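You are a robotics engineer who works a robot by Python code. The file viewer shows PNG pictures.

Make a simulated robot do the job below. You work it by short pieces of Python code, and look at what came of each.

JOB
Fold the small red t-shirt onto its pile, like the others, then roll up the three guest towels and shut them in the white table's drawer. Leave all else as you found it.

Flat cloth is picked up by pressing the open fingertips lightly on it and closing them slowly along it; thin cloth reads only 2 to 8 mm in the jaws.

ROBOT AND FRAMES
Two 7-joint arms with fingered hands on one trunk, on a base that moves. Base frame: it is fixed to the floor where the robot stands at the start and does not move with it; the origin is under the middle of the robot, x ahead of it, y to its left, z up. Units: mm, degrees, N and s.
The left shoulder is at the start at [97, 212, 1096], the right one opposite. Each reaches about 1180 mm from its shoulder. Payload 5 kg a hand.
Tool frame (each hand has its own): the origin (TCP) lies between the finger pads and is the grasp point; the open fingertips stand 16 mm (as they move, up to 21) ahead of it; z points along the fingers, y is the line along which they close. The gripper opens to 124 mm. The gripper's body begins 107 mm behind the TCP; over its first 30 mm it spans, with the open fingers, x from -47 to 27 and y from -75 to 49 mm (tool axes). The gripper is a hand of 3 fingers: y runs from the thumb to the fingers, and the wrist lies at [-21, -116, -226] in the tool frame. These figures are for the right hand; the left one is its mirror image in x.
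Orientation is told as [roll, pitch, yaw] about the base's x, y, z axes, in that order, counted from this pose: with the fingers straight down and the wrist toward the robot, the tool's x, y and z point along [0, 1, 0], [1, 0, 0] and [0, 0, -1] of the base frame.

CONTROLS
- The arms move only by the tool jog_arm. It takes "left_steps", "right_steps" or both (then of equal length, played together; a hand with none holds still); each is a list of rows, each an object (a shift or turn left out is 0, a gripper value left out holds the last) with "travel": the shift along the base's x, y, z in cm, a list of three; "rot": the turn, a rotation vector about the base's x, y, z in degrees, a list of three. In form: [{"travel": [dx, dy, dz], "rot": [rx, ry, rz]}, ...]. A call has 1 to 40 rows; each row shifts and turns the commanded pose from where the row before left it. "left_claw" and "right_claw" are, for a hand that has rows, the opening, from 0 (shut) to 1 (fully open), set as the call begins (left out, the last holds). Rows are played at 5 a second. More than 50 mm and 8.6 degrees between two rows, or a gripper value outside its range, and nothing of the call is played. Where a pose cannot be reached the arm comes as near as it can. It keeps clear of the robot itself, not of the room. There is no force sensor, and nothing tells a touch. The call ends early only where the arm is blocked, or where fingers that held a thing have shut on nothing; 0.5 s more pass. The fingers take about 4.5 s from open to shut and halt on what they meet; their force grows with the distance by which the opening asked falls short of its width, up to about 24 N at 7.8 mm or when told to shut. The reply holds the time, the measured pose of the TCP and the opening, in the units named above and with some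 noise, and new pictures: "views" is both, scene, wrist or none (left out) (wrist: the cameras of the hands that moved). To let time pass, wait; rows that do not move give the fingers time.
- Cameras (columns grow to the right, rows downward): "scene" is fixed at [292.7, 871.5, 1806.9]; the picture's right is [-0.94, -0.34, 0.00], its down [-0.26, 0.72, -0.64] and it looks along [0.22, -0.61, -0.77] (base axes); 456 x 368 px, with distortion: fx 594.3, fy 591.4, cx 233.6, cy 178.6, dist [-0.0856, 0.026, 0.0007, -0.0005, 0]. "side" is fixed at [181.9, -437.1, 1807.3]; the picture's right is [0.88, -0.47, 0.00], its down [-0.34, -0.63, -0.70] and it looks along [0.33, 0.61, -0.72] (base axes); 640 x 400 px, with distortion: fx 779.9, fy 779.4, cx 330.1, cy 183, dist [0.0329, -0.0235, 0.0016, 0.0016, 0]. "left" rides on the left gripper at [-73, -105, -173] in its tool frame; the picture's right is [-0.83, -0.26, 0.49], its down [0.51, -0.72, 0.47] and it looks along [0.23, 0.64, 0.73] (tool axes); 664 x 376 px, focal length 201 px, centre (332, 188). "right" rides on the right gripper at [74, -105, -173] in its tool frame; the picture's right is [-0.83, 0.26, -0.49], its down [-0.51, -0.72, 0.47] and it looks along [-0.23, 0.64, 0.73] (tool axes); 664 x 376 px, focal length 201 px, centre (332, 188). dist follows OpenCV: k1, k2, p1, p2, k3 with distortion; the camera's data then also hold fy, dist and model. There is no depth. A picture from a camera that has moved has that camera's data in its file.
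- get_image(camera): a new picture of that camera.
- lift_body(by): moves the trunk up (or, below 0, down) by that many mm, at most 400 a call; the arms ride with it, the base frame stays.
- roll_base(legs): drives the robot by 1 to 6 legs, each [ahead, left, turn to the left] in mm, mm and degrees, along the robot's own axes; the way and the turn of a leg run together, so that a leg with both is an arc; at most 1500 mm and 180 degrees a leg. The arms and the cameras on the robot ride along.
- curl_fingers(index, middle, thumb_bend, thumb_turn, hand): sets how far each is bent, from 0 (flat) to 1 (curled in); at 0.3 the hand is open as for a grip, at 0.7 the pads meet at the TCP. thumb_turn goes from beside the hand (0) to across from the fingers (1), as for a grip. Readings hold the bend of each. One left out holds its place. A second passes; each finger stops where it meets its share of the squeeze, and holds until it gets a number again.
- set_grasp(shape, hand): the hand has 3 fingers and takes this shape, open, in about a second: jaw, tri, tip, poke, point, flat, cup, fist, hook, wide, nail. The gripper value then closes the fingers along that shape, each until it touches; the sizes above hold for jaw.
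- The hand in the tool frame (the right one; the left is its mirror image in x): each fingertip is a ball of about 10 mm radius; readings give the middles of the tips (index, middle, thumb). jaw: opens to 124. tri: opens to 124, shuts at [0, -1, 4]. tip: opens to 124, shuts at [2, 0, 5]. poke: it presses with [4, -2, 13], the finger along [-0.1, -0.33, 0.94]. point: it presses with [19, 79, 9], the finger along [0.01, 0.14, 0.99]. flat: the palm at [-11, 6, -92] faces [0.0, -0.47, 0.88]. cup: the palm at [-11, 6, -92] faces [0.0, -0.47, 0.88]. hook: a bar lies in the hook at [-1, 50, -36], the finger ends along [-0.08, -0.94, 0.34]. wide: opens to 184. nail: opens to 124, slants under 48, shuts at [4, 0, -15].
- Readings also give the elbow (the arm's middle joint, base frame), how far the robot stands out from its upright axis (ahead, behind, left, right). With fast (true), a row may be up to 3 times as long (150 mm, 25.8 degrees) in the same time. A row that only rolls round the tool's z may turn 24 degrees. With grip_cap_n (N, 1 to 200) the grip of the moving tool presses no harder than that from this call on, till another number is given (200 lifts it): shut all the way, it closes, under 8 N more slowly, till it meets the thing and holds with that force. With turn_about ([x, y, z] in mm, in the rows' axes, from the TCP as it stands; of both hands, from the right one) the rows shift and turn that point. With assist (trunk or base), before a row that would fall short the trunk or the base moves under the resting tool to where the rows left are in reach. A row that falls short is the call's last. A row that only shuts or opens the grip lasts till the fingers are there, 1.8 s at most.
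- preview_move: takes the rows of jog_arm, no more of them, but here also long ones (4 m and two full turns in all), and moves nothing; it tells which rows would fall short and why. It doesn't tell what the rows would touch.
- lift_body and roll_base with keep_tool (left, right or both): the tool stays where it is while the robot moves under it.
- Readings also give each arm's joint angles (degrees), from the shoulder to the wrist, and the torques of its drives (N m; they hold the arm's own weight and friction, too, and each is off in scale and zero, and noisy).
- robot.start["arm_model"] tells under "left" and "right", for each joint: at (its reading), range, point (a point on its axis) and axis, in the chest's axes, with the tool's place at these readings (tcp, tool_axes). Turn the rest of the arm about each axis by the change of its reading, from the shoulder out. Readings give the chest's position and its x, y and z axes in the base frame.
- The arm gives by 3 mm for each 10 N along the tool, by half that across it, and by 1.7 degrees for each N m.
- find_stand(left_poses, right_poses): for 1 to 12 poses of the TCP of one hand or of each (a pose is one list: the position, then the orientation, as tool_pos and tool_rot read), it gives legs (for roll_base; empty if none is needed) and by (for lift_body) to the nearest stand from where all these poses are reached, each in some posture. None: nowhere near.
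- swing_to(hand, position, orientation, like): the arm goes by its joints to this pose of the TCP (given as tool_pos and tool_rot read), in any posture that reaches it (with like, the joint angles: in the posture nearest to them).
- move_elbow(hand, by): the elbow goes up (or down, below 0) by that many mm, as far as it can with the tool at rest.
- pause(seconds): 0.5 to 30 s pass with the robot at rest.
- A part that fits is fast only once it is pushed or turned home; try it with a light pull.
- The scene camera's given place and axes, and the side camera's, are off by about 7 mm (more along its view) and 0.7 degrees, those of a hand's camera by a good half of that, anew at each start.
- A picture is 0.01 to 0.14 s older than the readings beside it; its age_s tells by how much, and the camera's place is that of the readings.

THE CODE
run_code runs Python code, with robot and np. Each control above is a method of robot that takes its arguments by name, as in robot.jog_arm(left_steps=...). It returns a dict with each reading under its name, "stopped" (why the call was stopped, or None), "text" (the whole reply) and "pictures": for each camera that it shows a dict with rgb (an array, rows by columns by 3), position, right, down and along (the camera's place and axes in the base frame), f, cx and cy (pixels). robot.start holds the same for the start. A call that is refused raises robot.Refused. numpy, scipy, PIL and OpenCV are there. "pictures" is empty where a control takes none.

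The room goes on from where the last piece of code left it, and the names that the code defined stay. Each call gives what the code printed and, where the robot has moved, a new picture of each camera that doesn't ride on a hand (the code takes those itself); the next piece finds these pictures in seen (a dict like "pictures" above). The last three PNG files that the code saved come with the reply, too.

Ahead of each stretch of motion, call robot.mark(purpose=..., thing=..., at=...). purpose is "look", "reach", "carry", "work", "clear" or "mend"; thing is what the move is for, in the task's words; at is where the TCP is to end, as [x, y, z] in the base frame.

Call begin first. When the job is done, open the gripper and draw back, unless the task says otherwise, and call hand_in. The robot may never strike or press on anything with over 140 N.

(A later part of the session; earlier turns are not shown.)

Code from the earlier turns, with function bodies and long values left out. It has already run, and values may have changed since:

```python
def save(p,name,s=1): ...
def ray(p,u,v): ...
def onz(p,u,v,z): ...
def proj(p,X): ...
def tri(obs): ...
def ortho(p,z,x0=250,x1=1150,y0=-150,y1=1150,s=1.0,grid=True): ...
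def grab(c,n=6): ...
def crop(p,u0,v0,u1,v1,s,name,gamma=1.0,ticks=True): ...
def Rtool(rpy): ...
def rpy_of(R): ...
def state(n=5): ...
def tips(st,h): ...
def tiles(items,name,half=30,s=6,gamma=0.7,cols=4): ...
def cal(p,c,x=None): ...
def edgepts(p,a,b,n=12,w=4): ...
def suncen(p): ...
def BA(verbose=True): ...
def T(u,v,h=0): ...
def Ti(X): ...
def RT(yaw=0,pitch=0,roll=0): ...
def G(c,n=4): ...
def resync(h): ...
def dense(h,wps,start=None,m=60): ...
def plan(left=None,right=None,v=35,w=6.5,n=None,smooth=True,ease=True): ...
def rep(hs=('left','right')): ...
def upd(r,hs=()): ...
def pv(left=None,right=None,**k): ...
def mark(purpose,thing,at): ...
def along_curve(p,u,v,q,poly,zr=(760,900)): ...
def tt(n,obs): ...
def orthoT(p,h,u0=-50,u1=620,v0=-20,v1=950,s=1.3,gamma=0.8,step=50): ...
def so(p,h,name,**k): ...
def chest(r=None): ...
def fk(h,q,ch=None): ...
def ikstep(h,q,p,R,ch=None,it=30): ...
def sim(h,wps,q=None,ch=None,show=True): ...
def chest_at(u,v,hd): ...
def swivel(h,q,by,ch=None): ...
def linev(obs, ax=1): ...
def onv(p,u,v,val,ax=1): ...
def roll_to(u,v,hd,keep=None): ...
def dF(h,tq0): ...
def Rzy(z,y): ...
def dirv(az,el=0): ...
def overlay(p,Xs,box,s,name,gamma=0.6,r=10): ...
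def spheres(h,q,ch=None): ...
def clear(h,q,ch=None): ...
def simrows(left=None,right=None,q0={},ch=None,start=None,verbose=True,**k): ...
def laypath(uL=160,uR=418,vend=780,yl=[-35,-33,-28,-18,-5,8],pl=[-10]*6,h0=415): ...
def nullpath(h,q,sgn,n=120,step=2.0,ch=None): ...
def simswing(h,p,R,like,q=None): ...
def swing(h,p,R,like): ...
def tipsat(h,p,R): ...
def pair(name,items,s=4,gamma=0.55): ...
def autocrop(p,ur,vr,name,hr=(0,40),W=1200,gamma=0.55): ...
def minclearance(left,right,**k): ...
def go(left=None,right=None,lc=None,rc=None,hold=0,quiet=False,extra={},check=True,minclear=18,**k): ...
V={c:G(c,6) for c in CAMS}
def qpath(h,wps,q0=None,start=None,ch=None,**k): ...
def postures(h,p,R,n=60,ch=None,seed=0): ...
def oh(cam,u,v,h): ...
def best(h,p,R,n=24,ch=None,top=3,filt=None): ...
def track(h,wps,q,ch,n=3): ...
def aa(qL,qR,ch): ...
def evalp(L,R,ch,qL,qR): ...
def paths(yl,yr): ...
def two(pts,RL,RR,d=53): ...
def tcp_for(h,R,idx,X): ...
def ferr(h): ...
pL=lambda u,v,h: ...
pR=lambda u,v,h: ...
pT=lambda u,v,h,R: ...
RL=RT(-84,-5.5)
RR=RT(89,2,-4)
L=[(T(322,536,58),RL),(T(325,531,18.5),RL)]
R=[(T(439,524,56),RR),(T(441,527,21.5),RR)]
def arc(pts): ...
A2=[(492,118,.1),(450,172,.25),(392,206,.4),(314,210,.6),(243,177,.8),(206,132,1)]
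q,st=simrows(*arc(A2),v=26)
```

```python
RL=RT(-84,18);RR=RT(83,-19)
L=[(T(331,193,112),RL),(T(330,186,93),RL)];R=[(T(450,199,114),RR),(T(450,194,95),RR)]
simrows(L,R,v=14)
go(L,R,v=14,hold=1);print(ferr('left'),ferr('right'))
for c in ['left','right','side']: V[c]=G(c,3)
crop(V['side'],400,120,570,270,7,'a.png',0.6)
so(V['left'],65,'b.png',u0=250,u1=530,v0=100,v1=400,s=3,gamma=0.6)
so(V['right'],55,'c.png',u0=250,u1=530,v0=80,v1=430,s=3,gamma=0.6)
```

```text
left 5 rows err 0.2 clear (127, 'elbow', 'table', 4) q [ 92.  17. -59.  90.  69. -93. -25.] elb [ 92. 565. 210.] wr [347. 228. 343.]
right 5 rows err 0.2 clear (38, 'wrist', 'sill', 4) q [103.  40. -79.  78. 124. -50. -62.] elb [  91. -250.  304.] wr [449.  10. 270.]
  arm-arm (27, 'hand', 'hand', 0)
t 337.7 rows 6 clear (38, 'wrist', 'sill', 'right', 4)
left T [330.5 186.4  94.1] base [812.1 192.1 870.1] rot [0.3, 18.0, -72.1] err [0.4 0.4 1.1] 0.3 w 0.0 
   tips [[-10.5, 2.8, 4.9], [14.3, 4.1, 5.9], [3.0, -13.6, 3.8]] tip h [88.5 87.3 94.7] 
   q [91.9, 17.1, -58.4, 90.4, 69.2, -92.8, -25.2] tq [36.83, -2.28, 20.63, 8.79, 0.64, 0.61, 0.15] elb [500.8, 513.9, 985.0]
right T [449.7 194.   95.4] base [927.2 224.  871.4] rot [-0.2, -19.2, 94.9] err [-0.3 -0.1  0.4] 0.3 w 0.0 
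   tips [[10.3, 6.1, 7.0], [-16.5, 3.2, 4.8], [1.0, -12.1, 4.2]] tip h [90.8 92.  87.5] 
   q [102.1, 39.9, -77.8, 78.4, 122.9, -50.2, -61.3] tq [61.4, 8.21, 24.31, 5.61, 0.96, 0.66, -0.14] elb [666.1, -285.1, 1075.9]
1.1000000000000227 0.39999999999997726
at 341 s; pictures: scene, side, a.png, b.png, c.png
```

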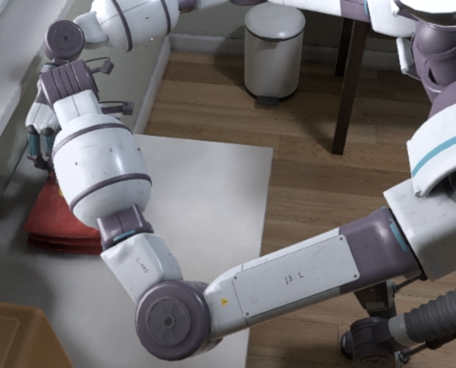

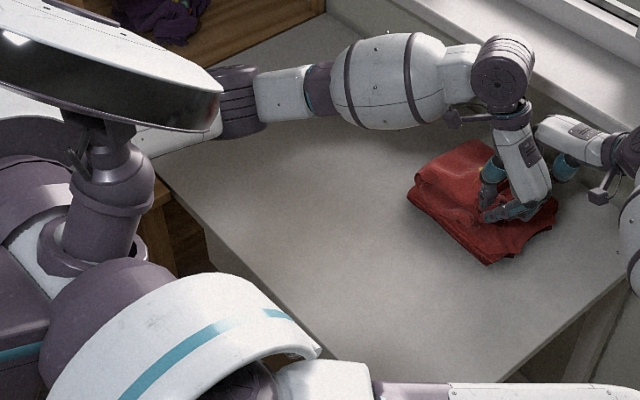

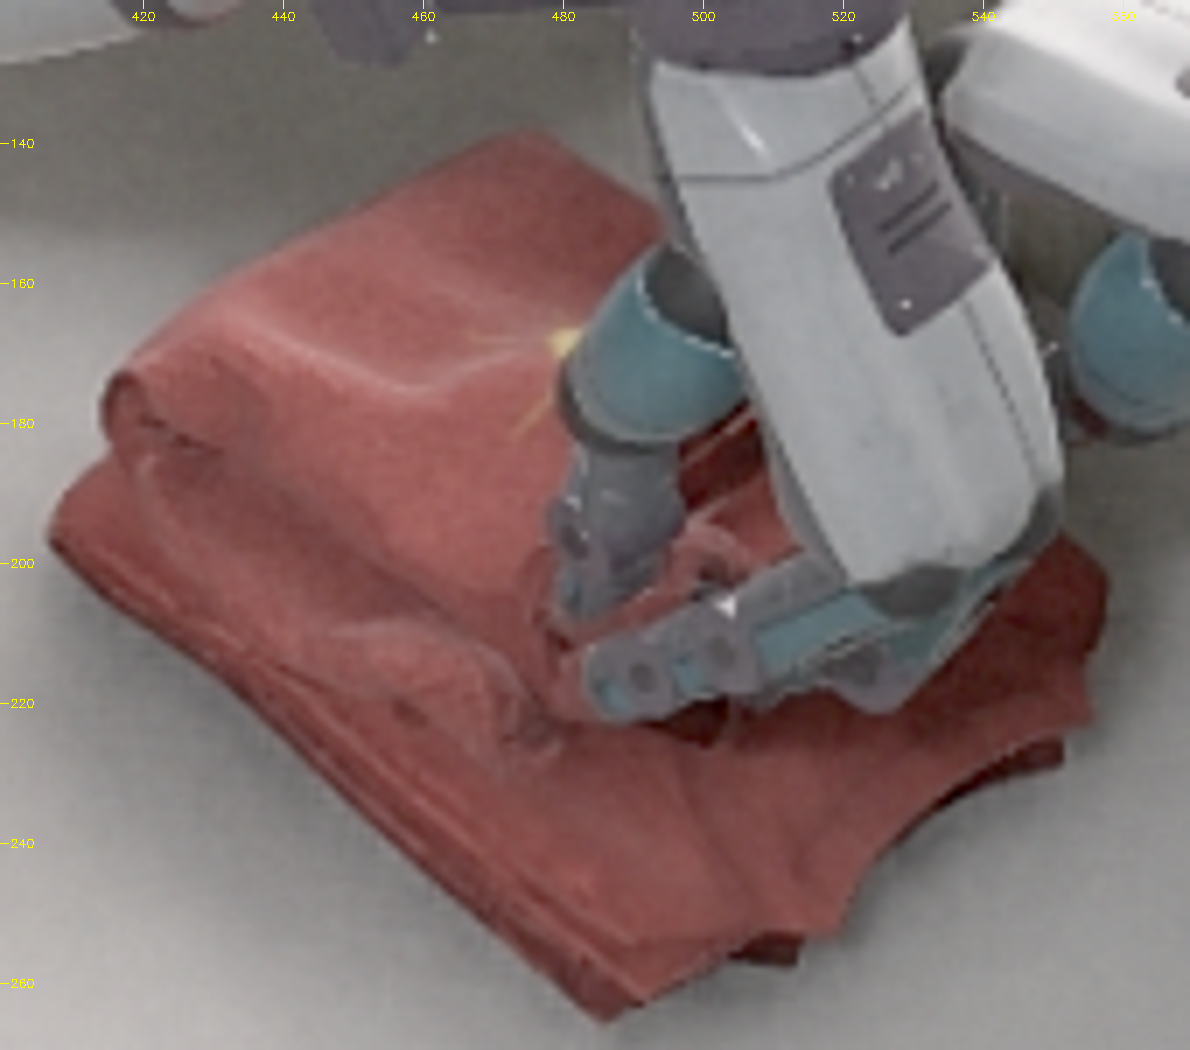

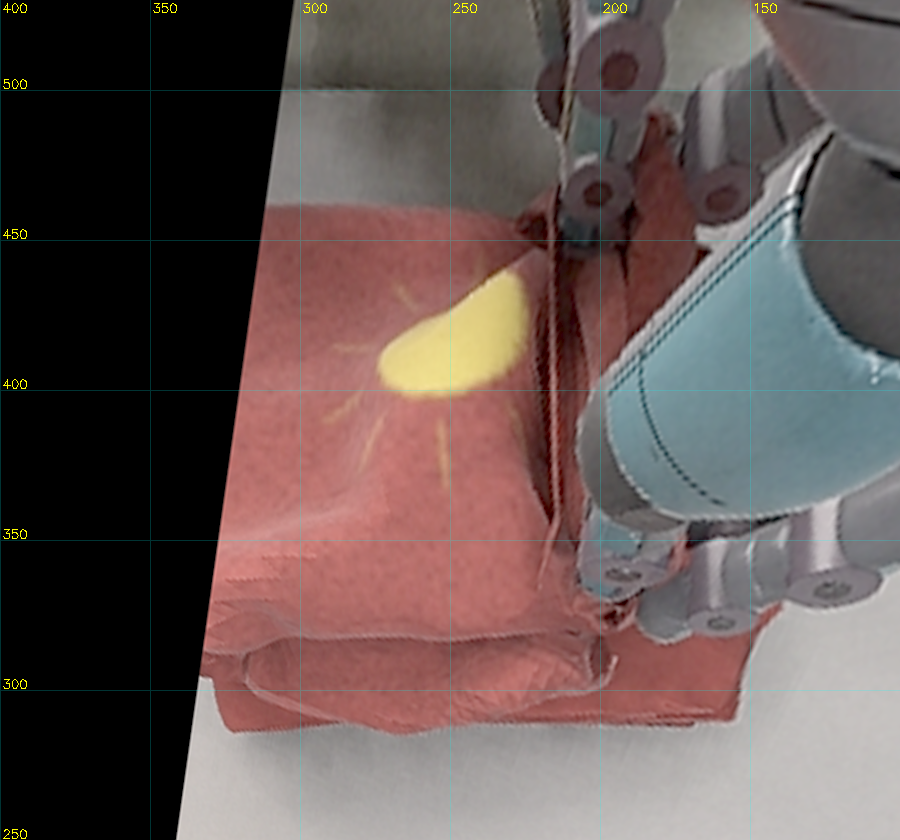

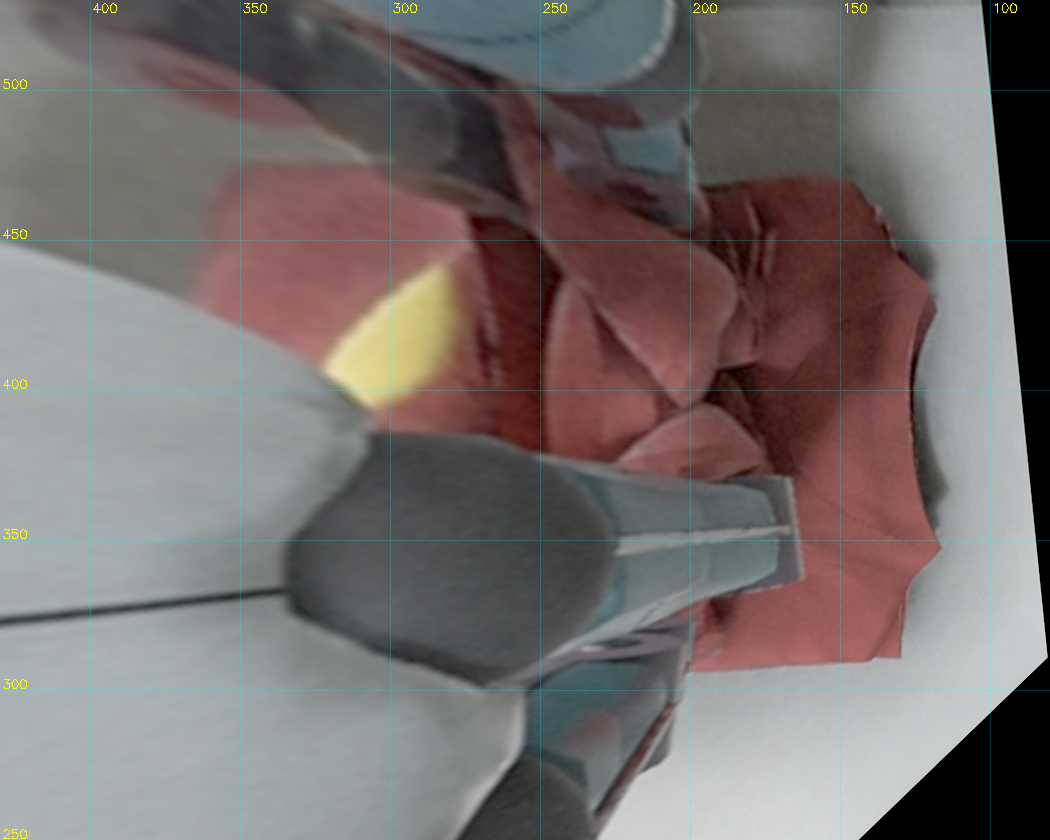

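```python
mark('work','small red t-shirt: let go and smooth the collar flat',T(450,165,85))
RL=RT(-86,6);RR=RT(85,-7)
L=[(T(330,158,86),RL)];R=[(T(448,164,88),RR)]
simrows(L,R)
go(L,R,lc=0.42,rc=0.42,n=9,ease=False);print(ferr('left'),ferr('right'))
for c in ['left','right','side']: V[c]=G(c,3)
crop(V['side'],400,120,570,270,7,'a.png',0.6)
so(V['left'],65,'b.png',u0=250,u1=530,v0=100,v1=400,s=3,gamma=0.6)
so(V['right'],55,'c.png',u0=250,u1=530,v0=80,v1=430,s=3,gamma=0.6)
```

```text
left 4 rows err 0.0 clear (96, 'elbow', 'table', 3) q [ 87.  18. -54.  91.  72. -85. -30.] elb [ 73. 570. 179.] wr [345. 251. 322.]
right 4 rows err 0.0 clear (40, 'wrist', 'sill', 0) q [108.  39. -84.  77. 116. -56. -56.] elb [ 103. -244.  335.] wr [457.  20. 298.]
  arm-arm (29, 'hand', 'hand', 0)
t 344.3 rows 9 clear (40, 'wrist', 'sill', 'right', 0)
left T [329.6 158.7  86.7] base [816.9 164.8 862.7] rot [0.1, 6.0, -74.0] err [-0.6  0.6  0.7] 0.2 w 53.0 
   tips [[-7.0, 35.8, 4.7], [14.9, 35.7, 4.7], [0.3, -36.8, 3.3]] tip h [78.3 78.3 87.3] 
   q [87.6, 17.9, -54.5, 91.5, 72.6, -84.5, -29.6] tq [36.56, -2.73, 20.02, 9.56, 0.77, 0.96, 0.11] elb [481.9, 517.0, 957.1]
right T [447.5 164.4  89.2] base [931.2 194.6 865.2] rot [-0.2, -7.1, 97.0] err [-0.5  0.3  1.2] 0.3 w 53.0 
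   tips [[8.9, 35.9, 4.9], [-15.1, 36.0, 5.4], [-0.2, -37.1, 3.0]] tip h [88.7 88.3 81.6] 
   q [108.3, 39.2, -84.3, 77.7, 116.3, -56.3, -55.8] tq [62.99, 5.9, 23.08, 4.04, 0.74, 0.53, -0.18] elb [678.0, -276.2, 1111.9]
0.7000000000000455 1.2000000000000455
at 345 s; pictures: scene, side, a.png, b.png, c.png
```

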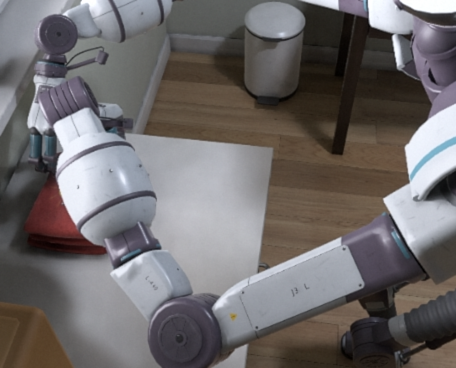

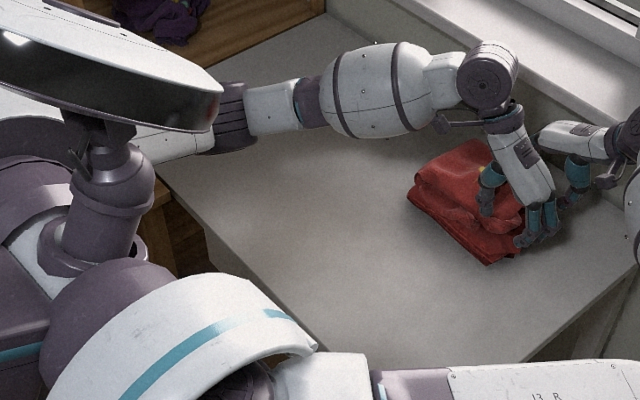

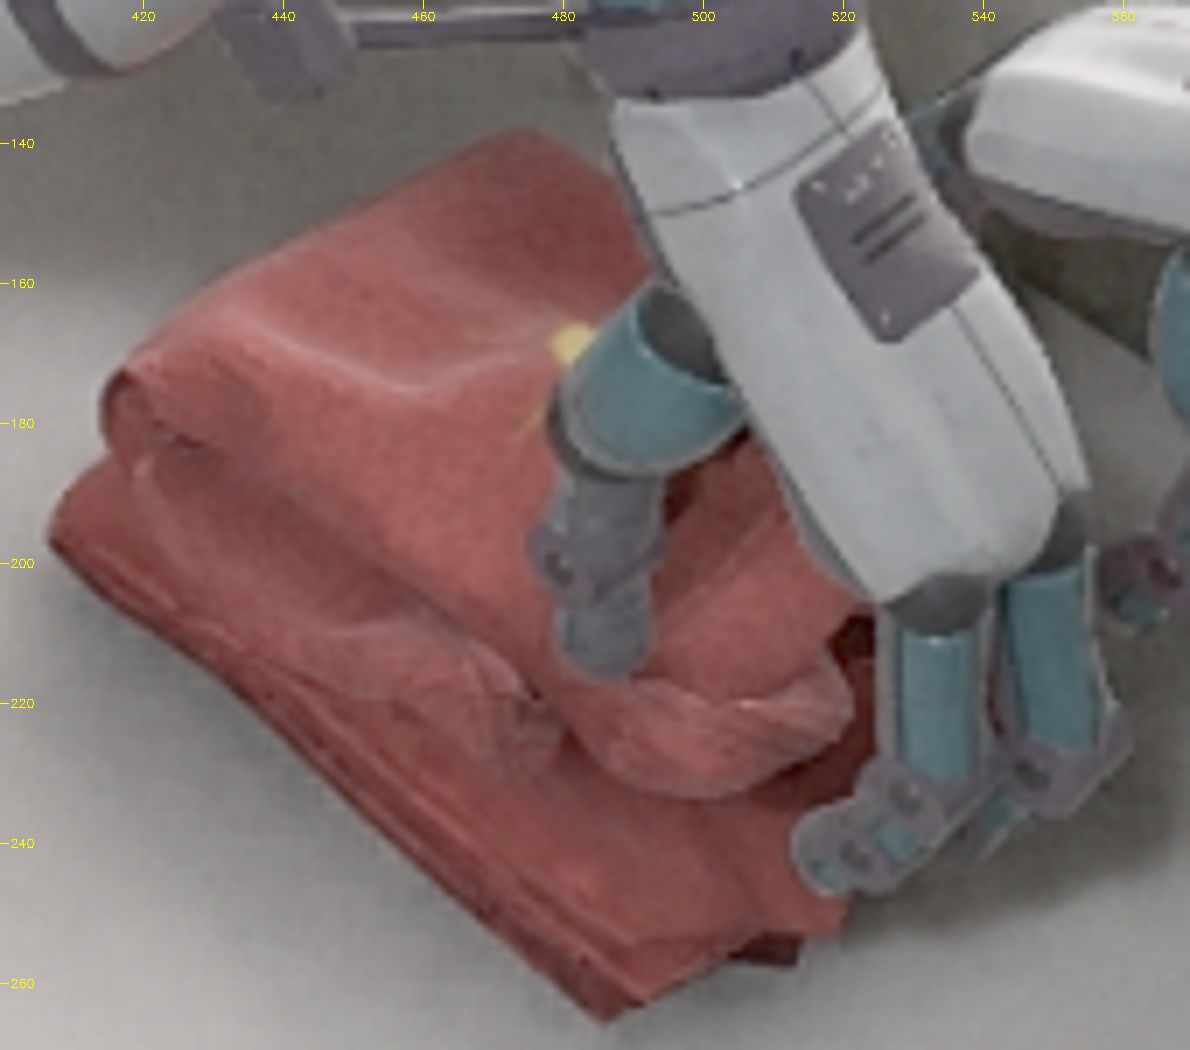

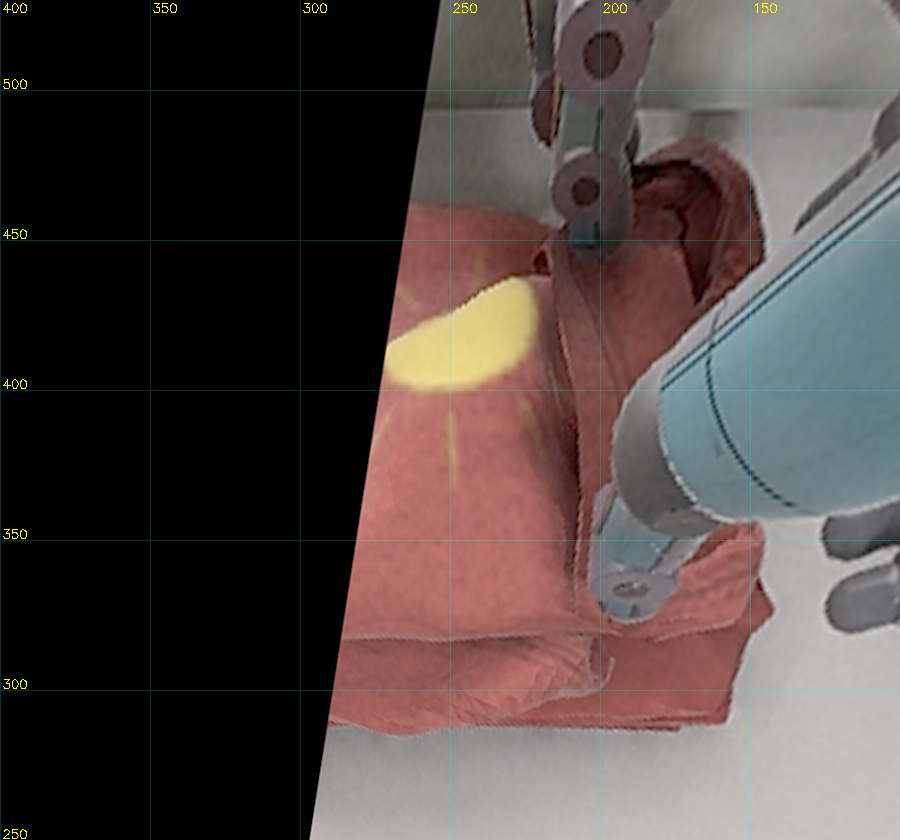

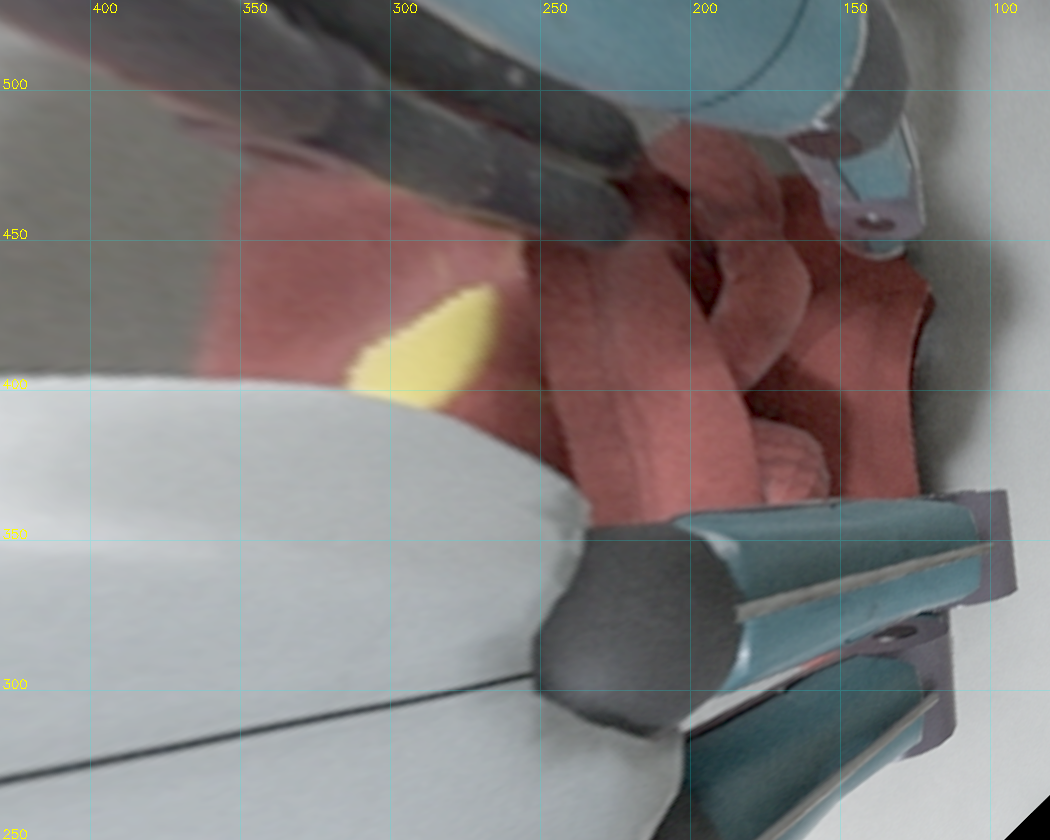

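```python
RLs=RT(-86,-8);RRs=RT(86,8)
sL=lambda u,v,h:(tcp_for('left',RLs,[2],T(u,v,h)),RLs)
sR=lambda u,v,h:(tcp_for('right',RRs,[0],T(u,v,h)),RRs)
L=[sL(336,201,84),sL(339,203,66)];R=[sR(436,204,86),sR(434,205,70)]
q,st=simrows(L,R,v=14);simrows([sL(339,110,46)],[sR(434,110,48)],q0=q,start=st)
go(L,R,v=14,w=5,hold=1);print(ferr('left'),ferr('right'))
for c in ['left','right','side']: V[c]=G(c,2)
crop(V['side'],400,120,570,270,7,'a.png',0.6)
so(V['left'],60,'b.png',u0=250,u1=530,v0=100,v1=400,s=3,gamma=0.6)
so(V['right'],55,'c.png',u0=250,u1=530,v0=80,v1=430,s=3,gamma=0.6)
```

```text
left 6 rows err 0.1 clear (60, 'elbow', 'table', 5) q [ 81.  21. -48.  91.  79. -76. -39.] elb [ 39. 595. 143.] wr [352. 314. 282.]
right 6 rows err 0.1 clear (42, 'hand', 'sill', 0) q [115.  34. -92.  77. 107. -62. -46.] elb [ 128. -209.  372.] wr [456.  85. 319.]
  arm-arm (18, 'hand', 'hand', 5)
left 5 rows err 0.2 clear (54, 'elbow', 'table', 3) q [ 82.  13. -52.  86.  74. -72. -36.] elb [ 58. 528. 137.] wr [352. 221. 262.]
right 5 rows err 0.1 clear (46, 'hand', 'sill', 1) q [113.  42. -92.  78. 109. -63. -54.] elb [  96. -261.  362.] wr [456. -10. 297.]
  arm-arm (18, 'hand', 'hand', 0)
t 346.8 rows 7 clear (42, 'hand', 'sill', 'right', 0)
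left T [340.7 167.8  75.4] base [825.9 176.  851.4] rot [0.1, -7.8, -74.2] err [-0.7  0.6  1. ] 0.2 w 53.0 
   tips [[-7.0, 35.8, 4.7], [14.9, 35.7, 4.7], [-1.0, -35.7, 3.6]] tip h [75.6 75.6 67. ] 
   q [80.8, 20.6, -47.7, 91.3, 78.8, -76.0, -38.4] tq [34.47, -0.42, 17.37, 11.1, 0.87, 1.0, 0.06] elb [443.0, 531.9, 919.0]
right T [440.3 169.6  81.5] base [923.  198.2 857.5] rot [-0.2, 8.0, 97.9] err [-0.2 -0.1  1.7] 0.2 w 51.8 
   tips [[9.1, 35.3, 4.8], [-14.9, 35.3, 4.5], [-0.2, -37.1, 3.0]] tip h [71.8 72.2 83.7] 
   q [114.9, 34.4, -92.6, 77.6, 107.1, -61.7, -45.7] tq [61.95, 4.03, 21.21, 2.3, 0.53, 0.32, -0.35] elb [696.0, -236.9, 1149.8]
1.0105452578224003 1.6513721386999123
at 347 s; pictures: scene, side, a.png, b.png, c.png
```

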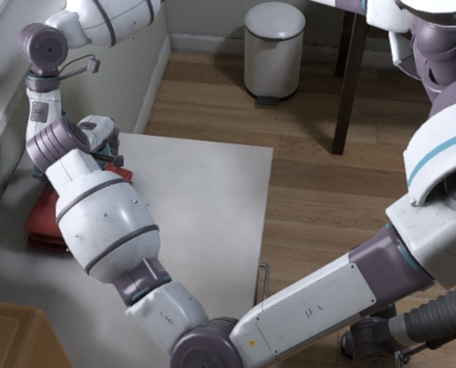

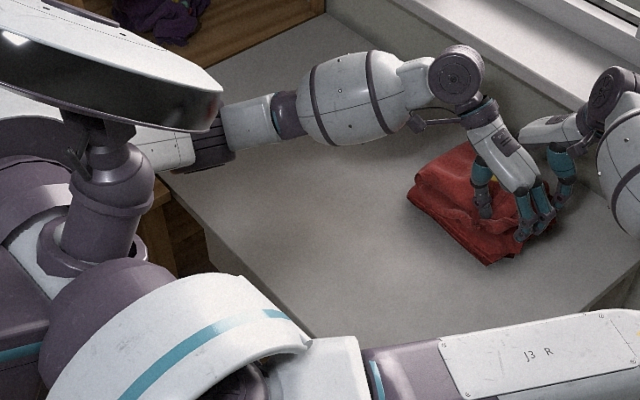

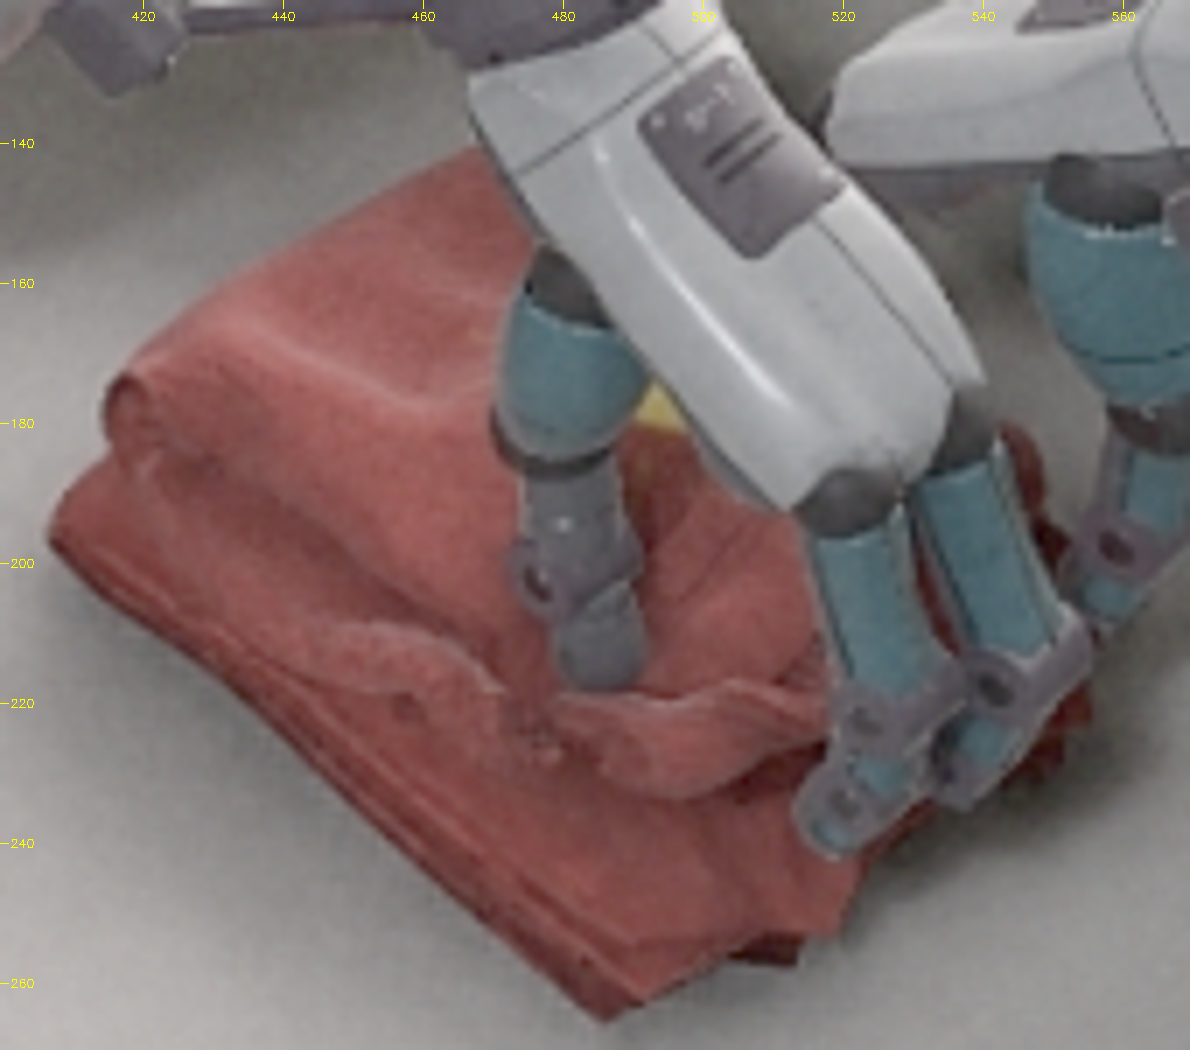

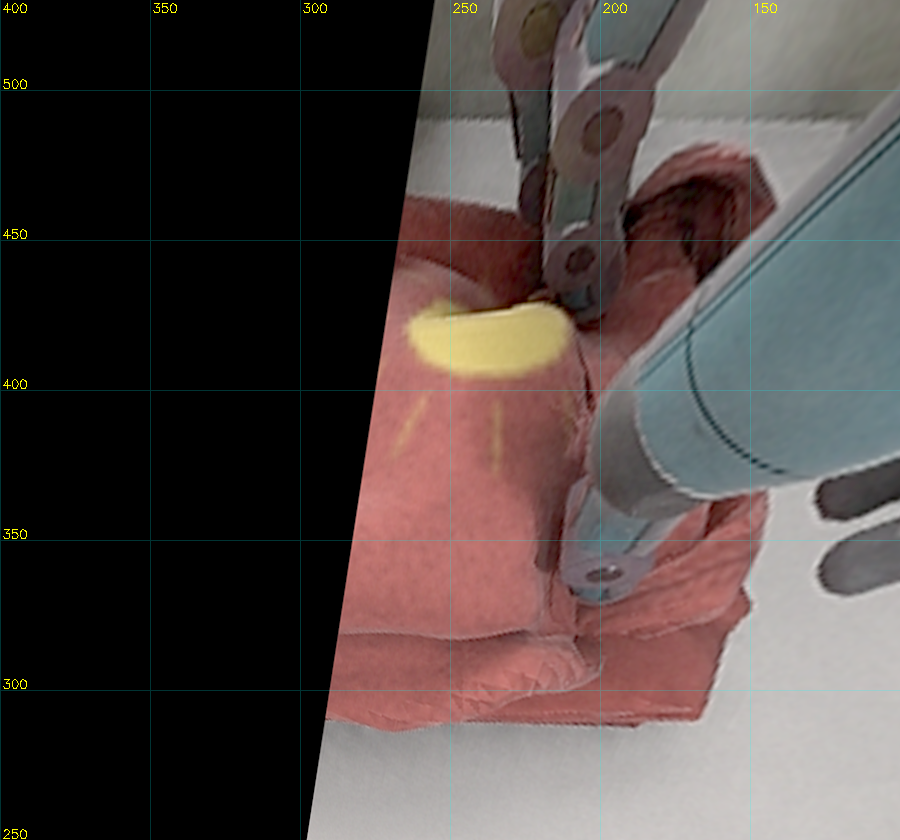

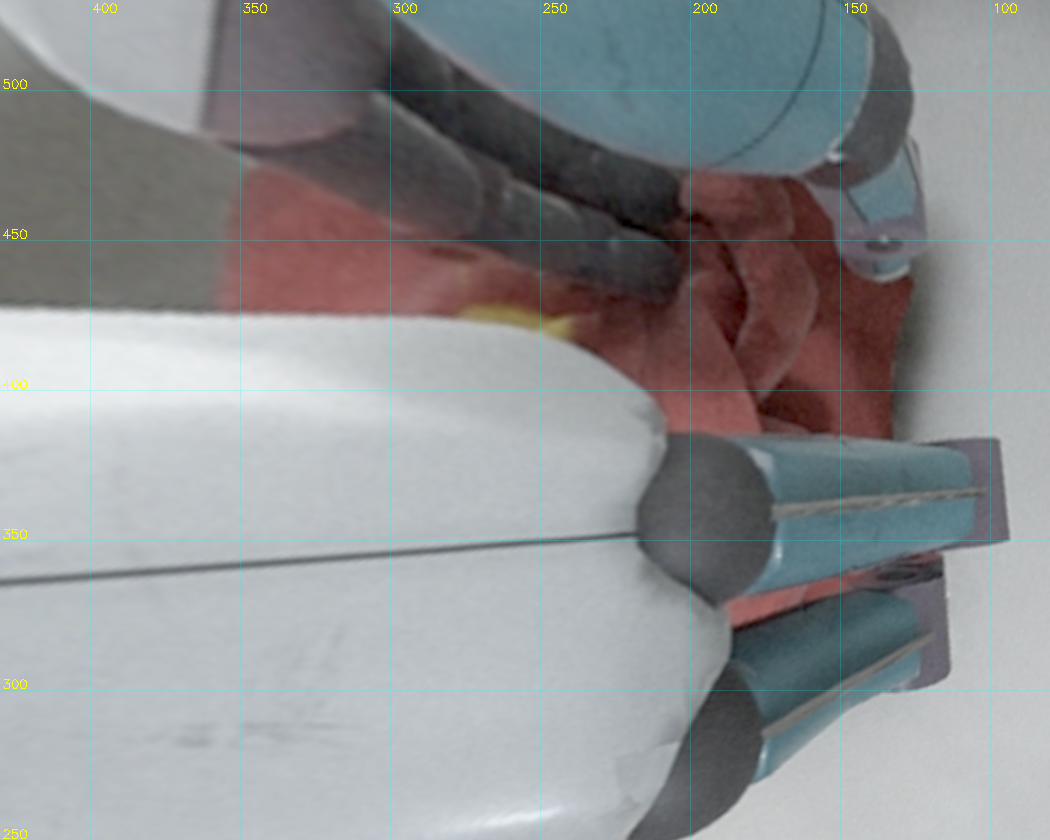

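```python
go([sL(339,188,61),sL(338,168,55)],[sR(434,190,66),sR(435,170,59)],v=9,quiet=True);print(ferr('left'),ferr('right'))
for c in ['left','right','side']: V[c]=G(c,2)
crop(V['side'],400,120,570,270,7,'a.png',0.6)
so(V['left'],60,'b.png',u0=250,u1=530,v0=60,v1=360,s=3,gamma=0.6)
so(V['right'],55,'c.png',u0=250,u1=530,v0=60,v1=410,s=3,gamma=0.6)
```

```text
5.466555248255986 6.233902806150127
at 350 s; pictures: scene, side, a.png, b.png, c.png
```

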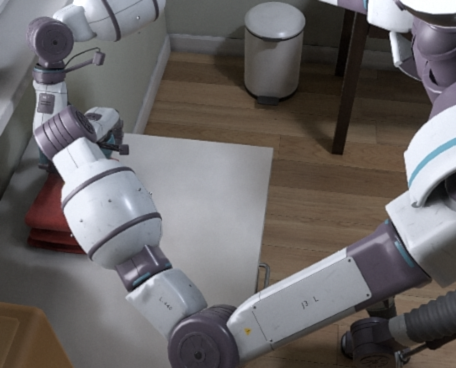

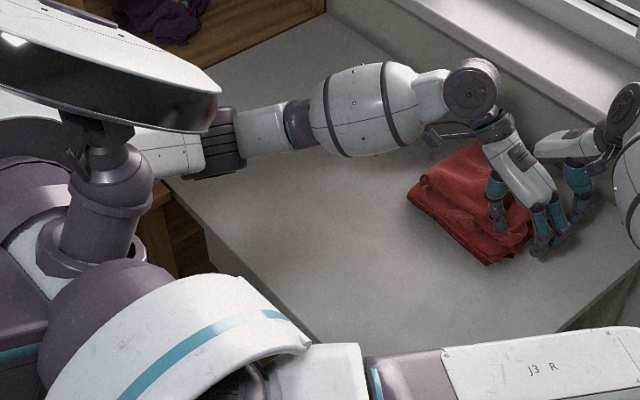

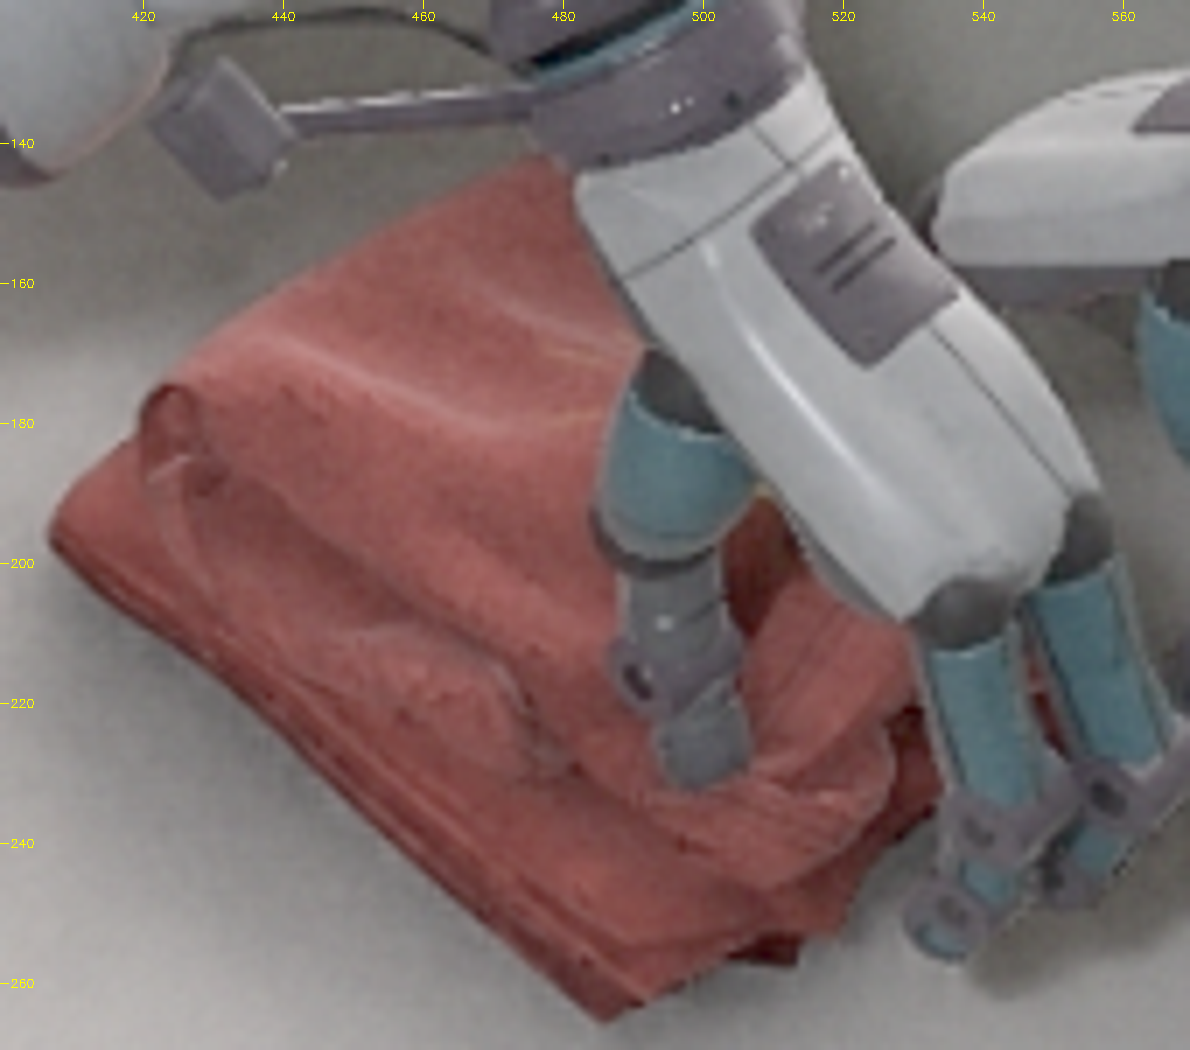

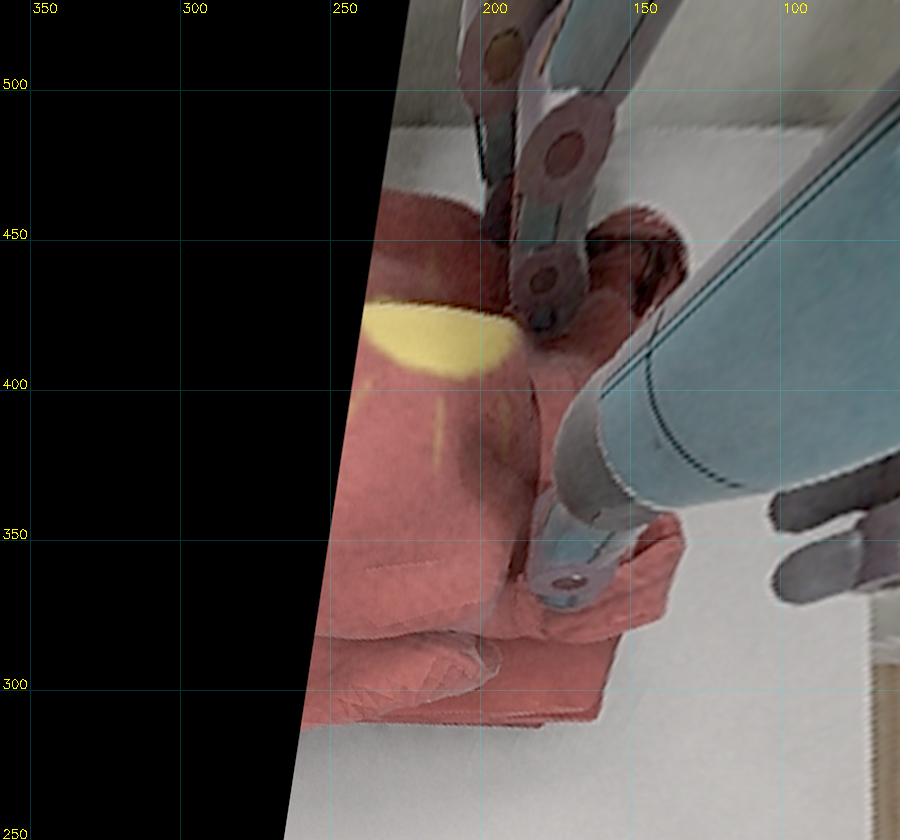

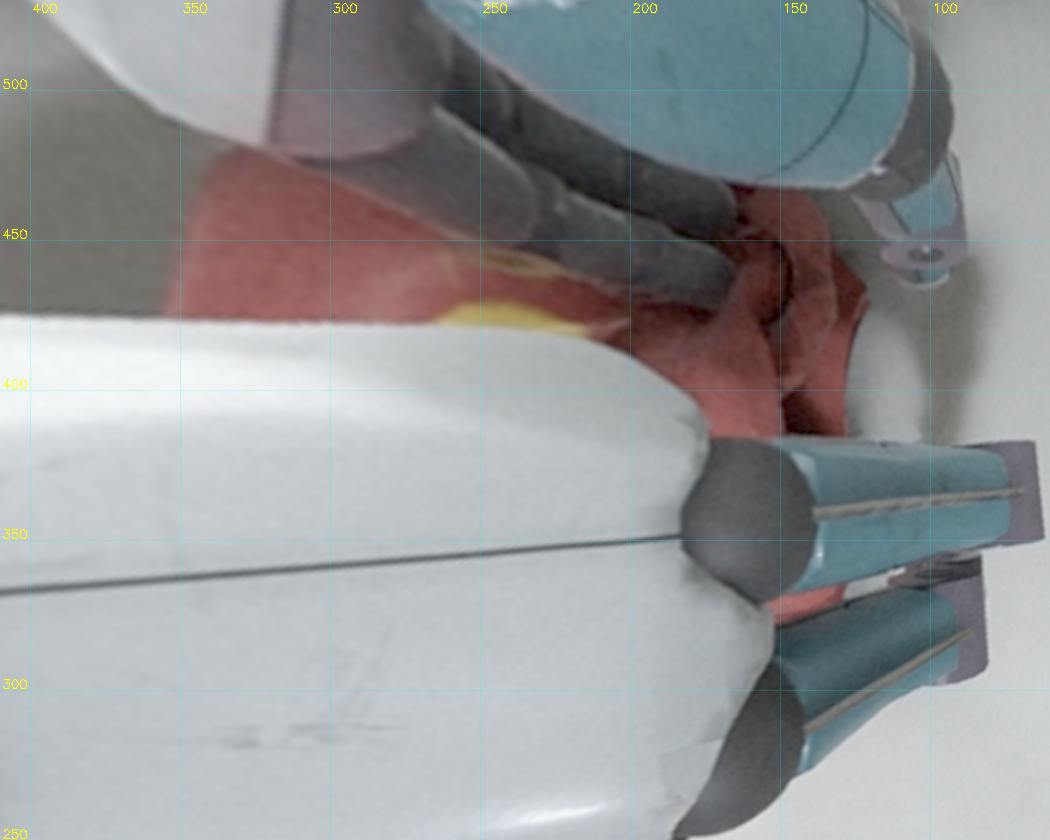

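```python
RL=RT(-84,0);RR=RT(84,0)
mark('clear','small red t-shirt: lift fingertips off',T(450,215,160))
L=[sL(337,168,100),(T(305,270,175),RL)];R=[sR(436,170,104),(T(462,190,165),RR)]
simrows(L,R,v=28)
go(L,R,v=28,quiet=True)
for c in ['left','right','side','scene']: V[c]=G(c,4)
crop(V['side'],400,120,570,270,7,'a.png',0.6)
so(V['left'],65,'b.png',u0=250,u1=530,v0=60,v1=400,s=3,gamma=0.6)
so(V['right'],65,'c.png',u0=250,u1=530,v0=60,v1=410,s=3,gamma=0.6)
```

```text
left 9 rows err 0.1 clear (59, 'elbow', 'table', 0) q [ 87.  30. -44. 102.  83. -88. -29.] elb [ 36. 666. 197.] wr [314. 387. 400.]
right 9 rows err 0.2 clear (45, 'hand', 'sill', 0) q [117.  34. -88.  75. 113. -62. -47.] elb [ 129. -208.  395.] wr [471.  73. 390.]
  arm-arm (19, 'hand', 'hand', 0)
at 352 s; pictures: scene, side, a.png, b.png, c.png
```

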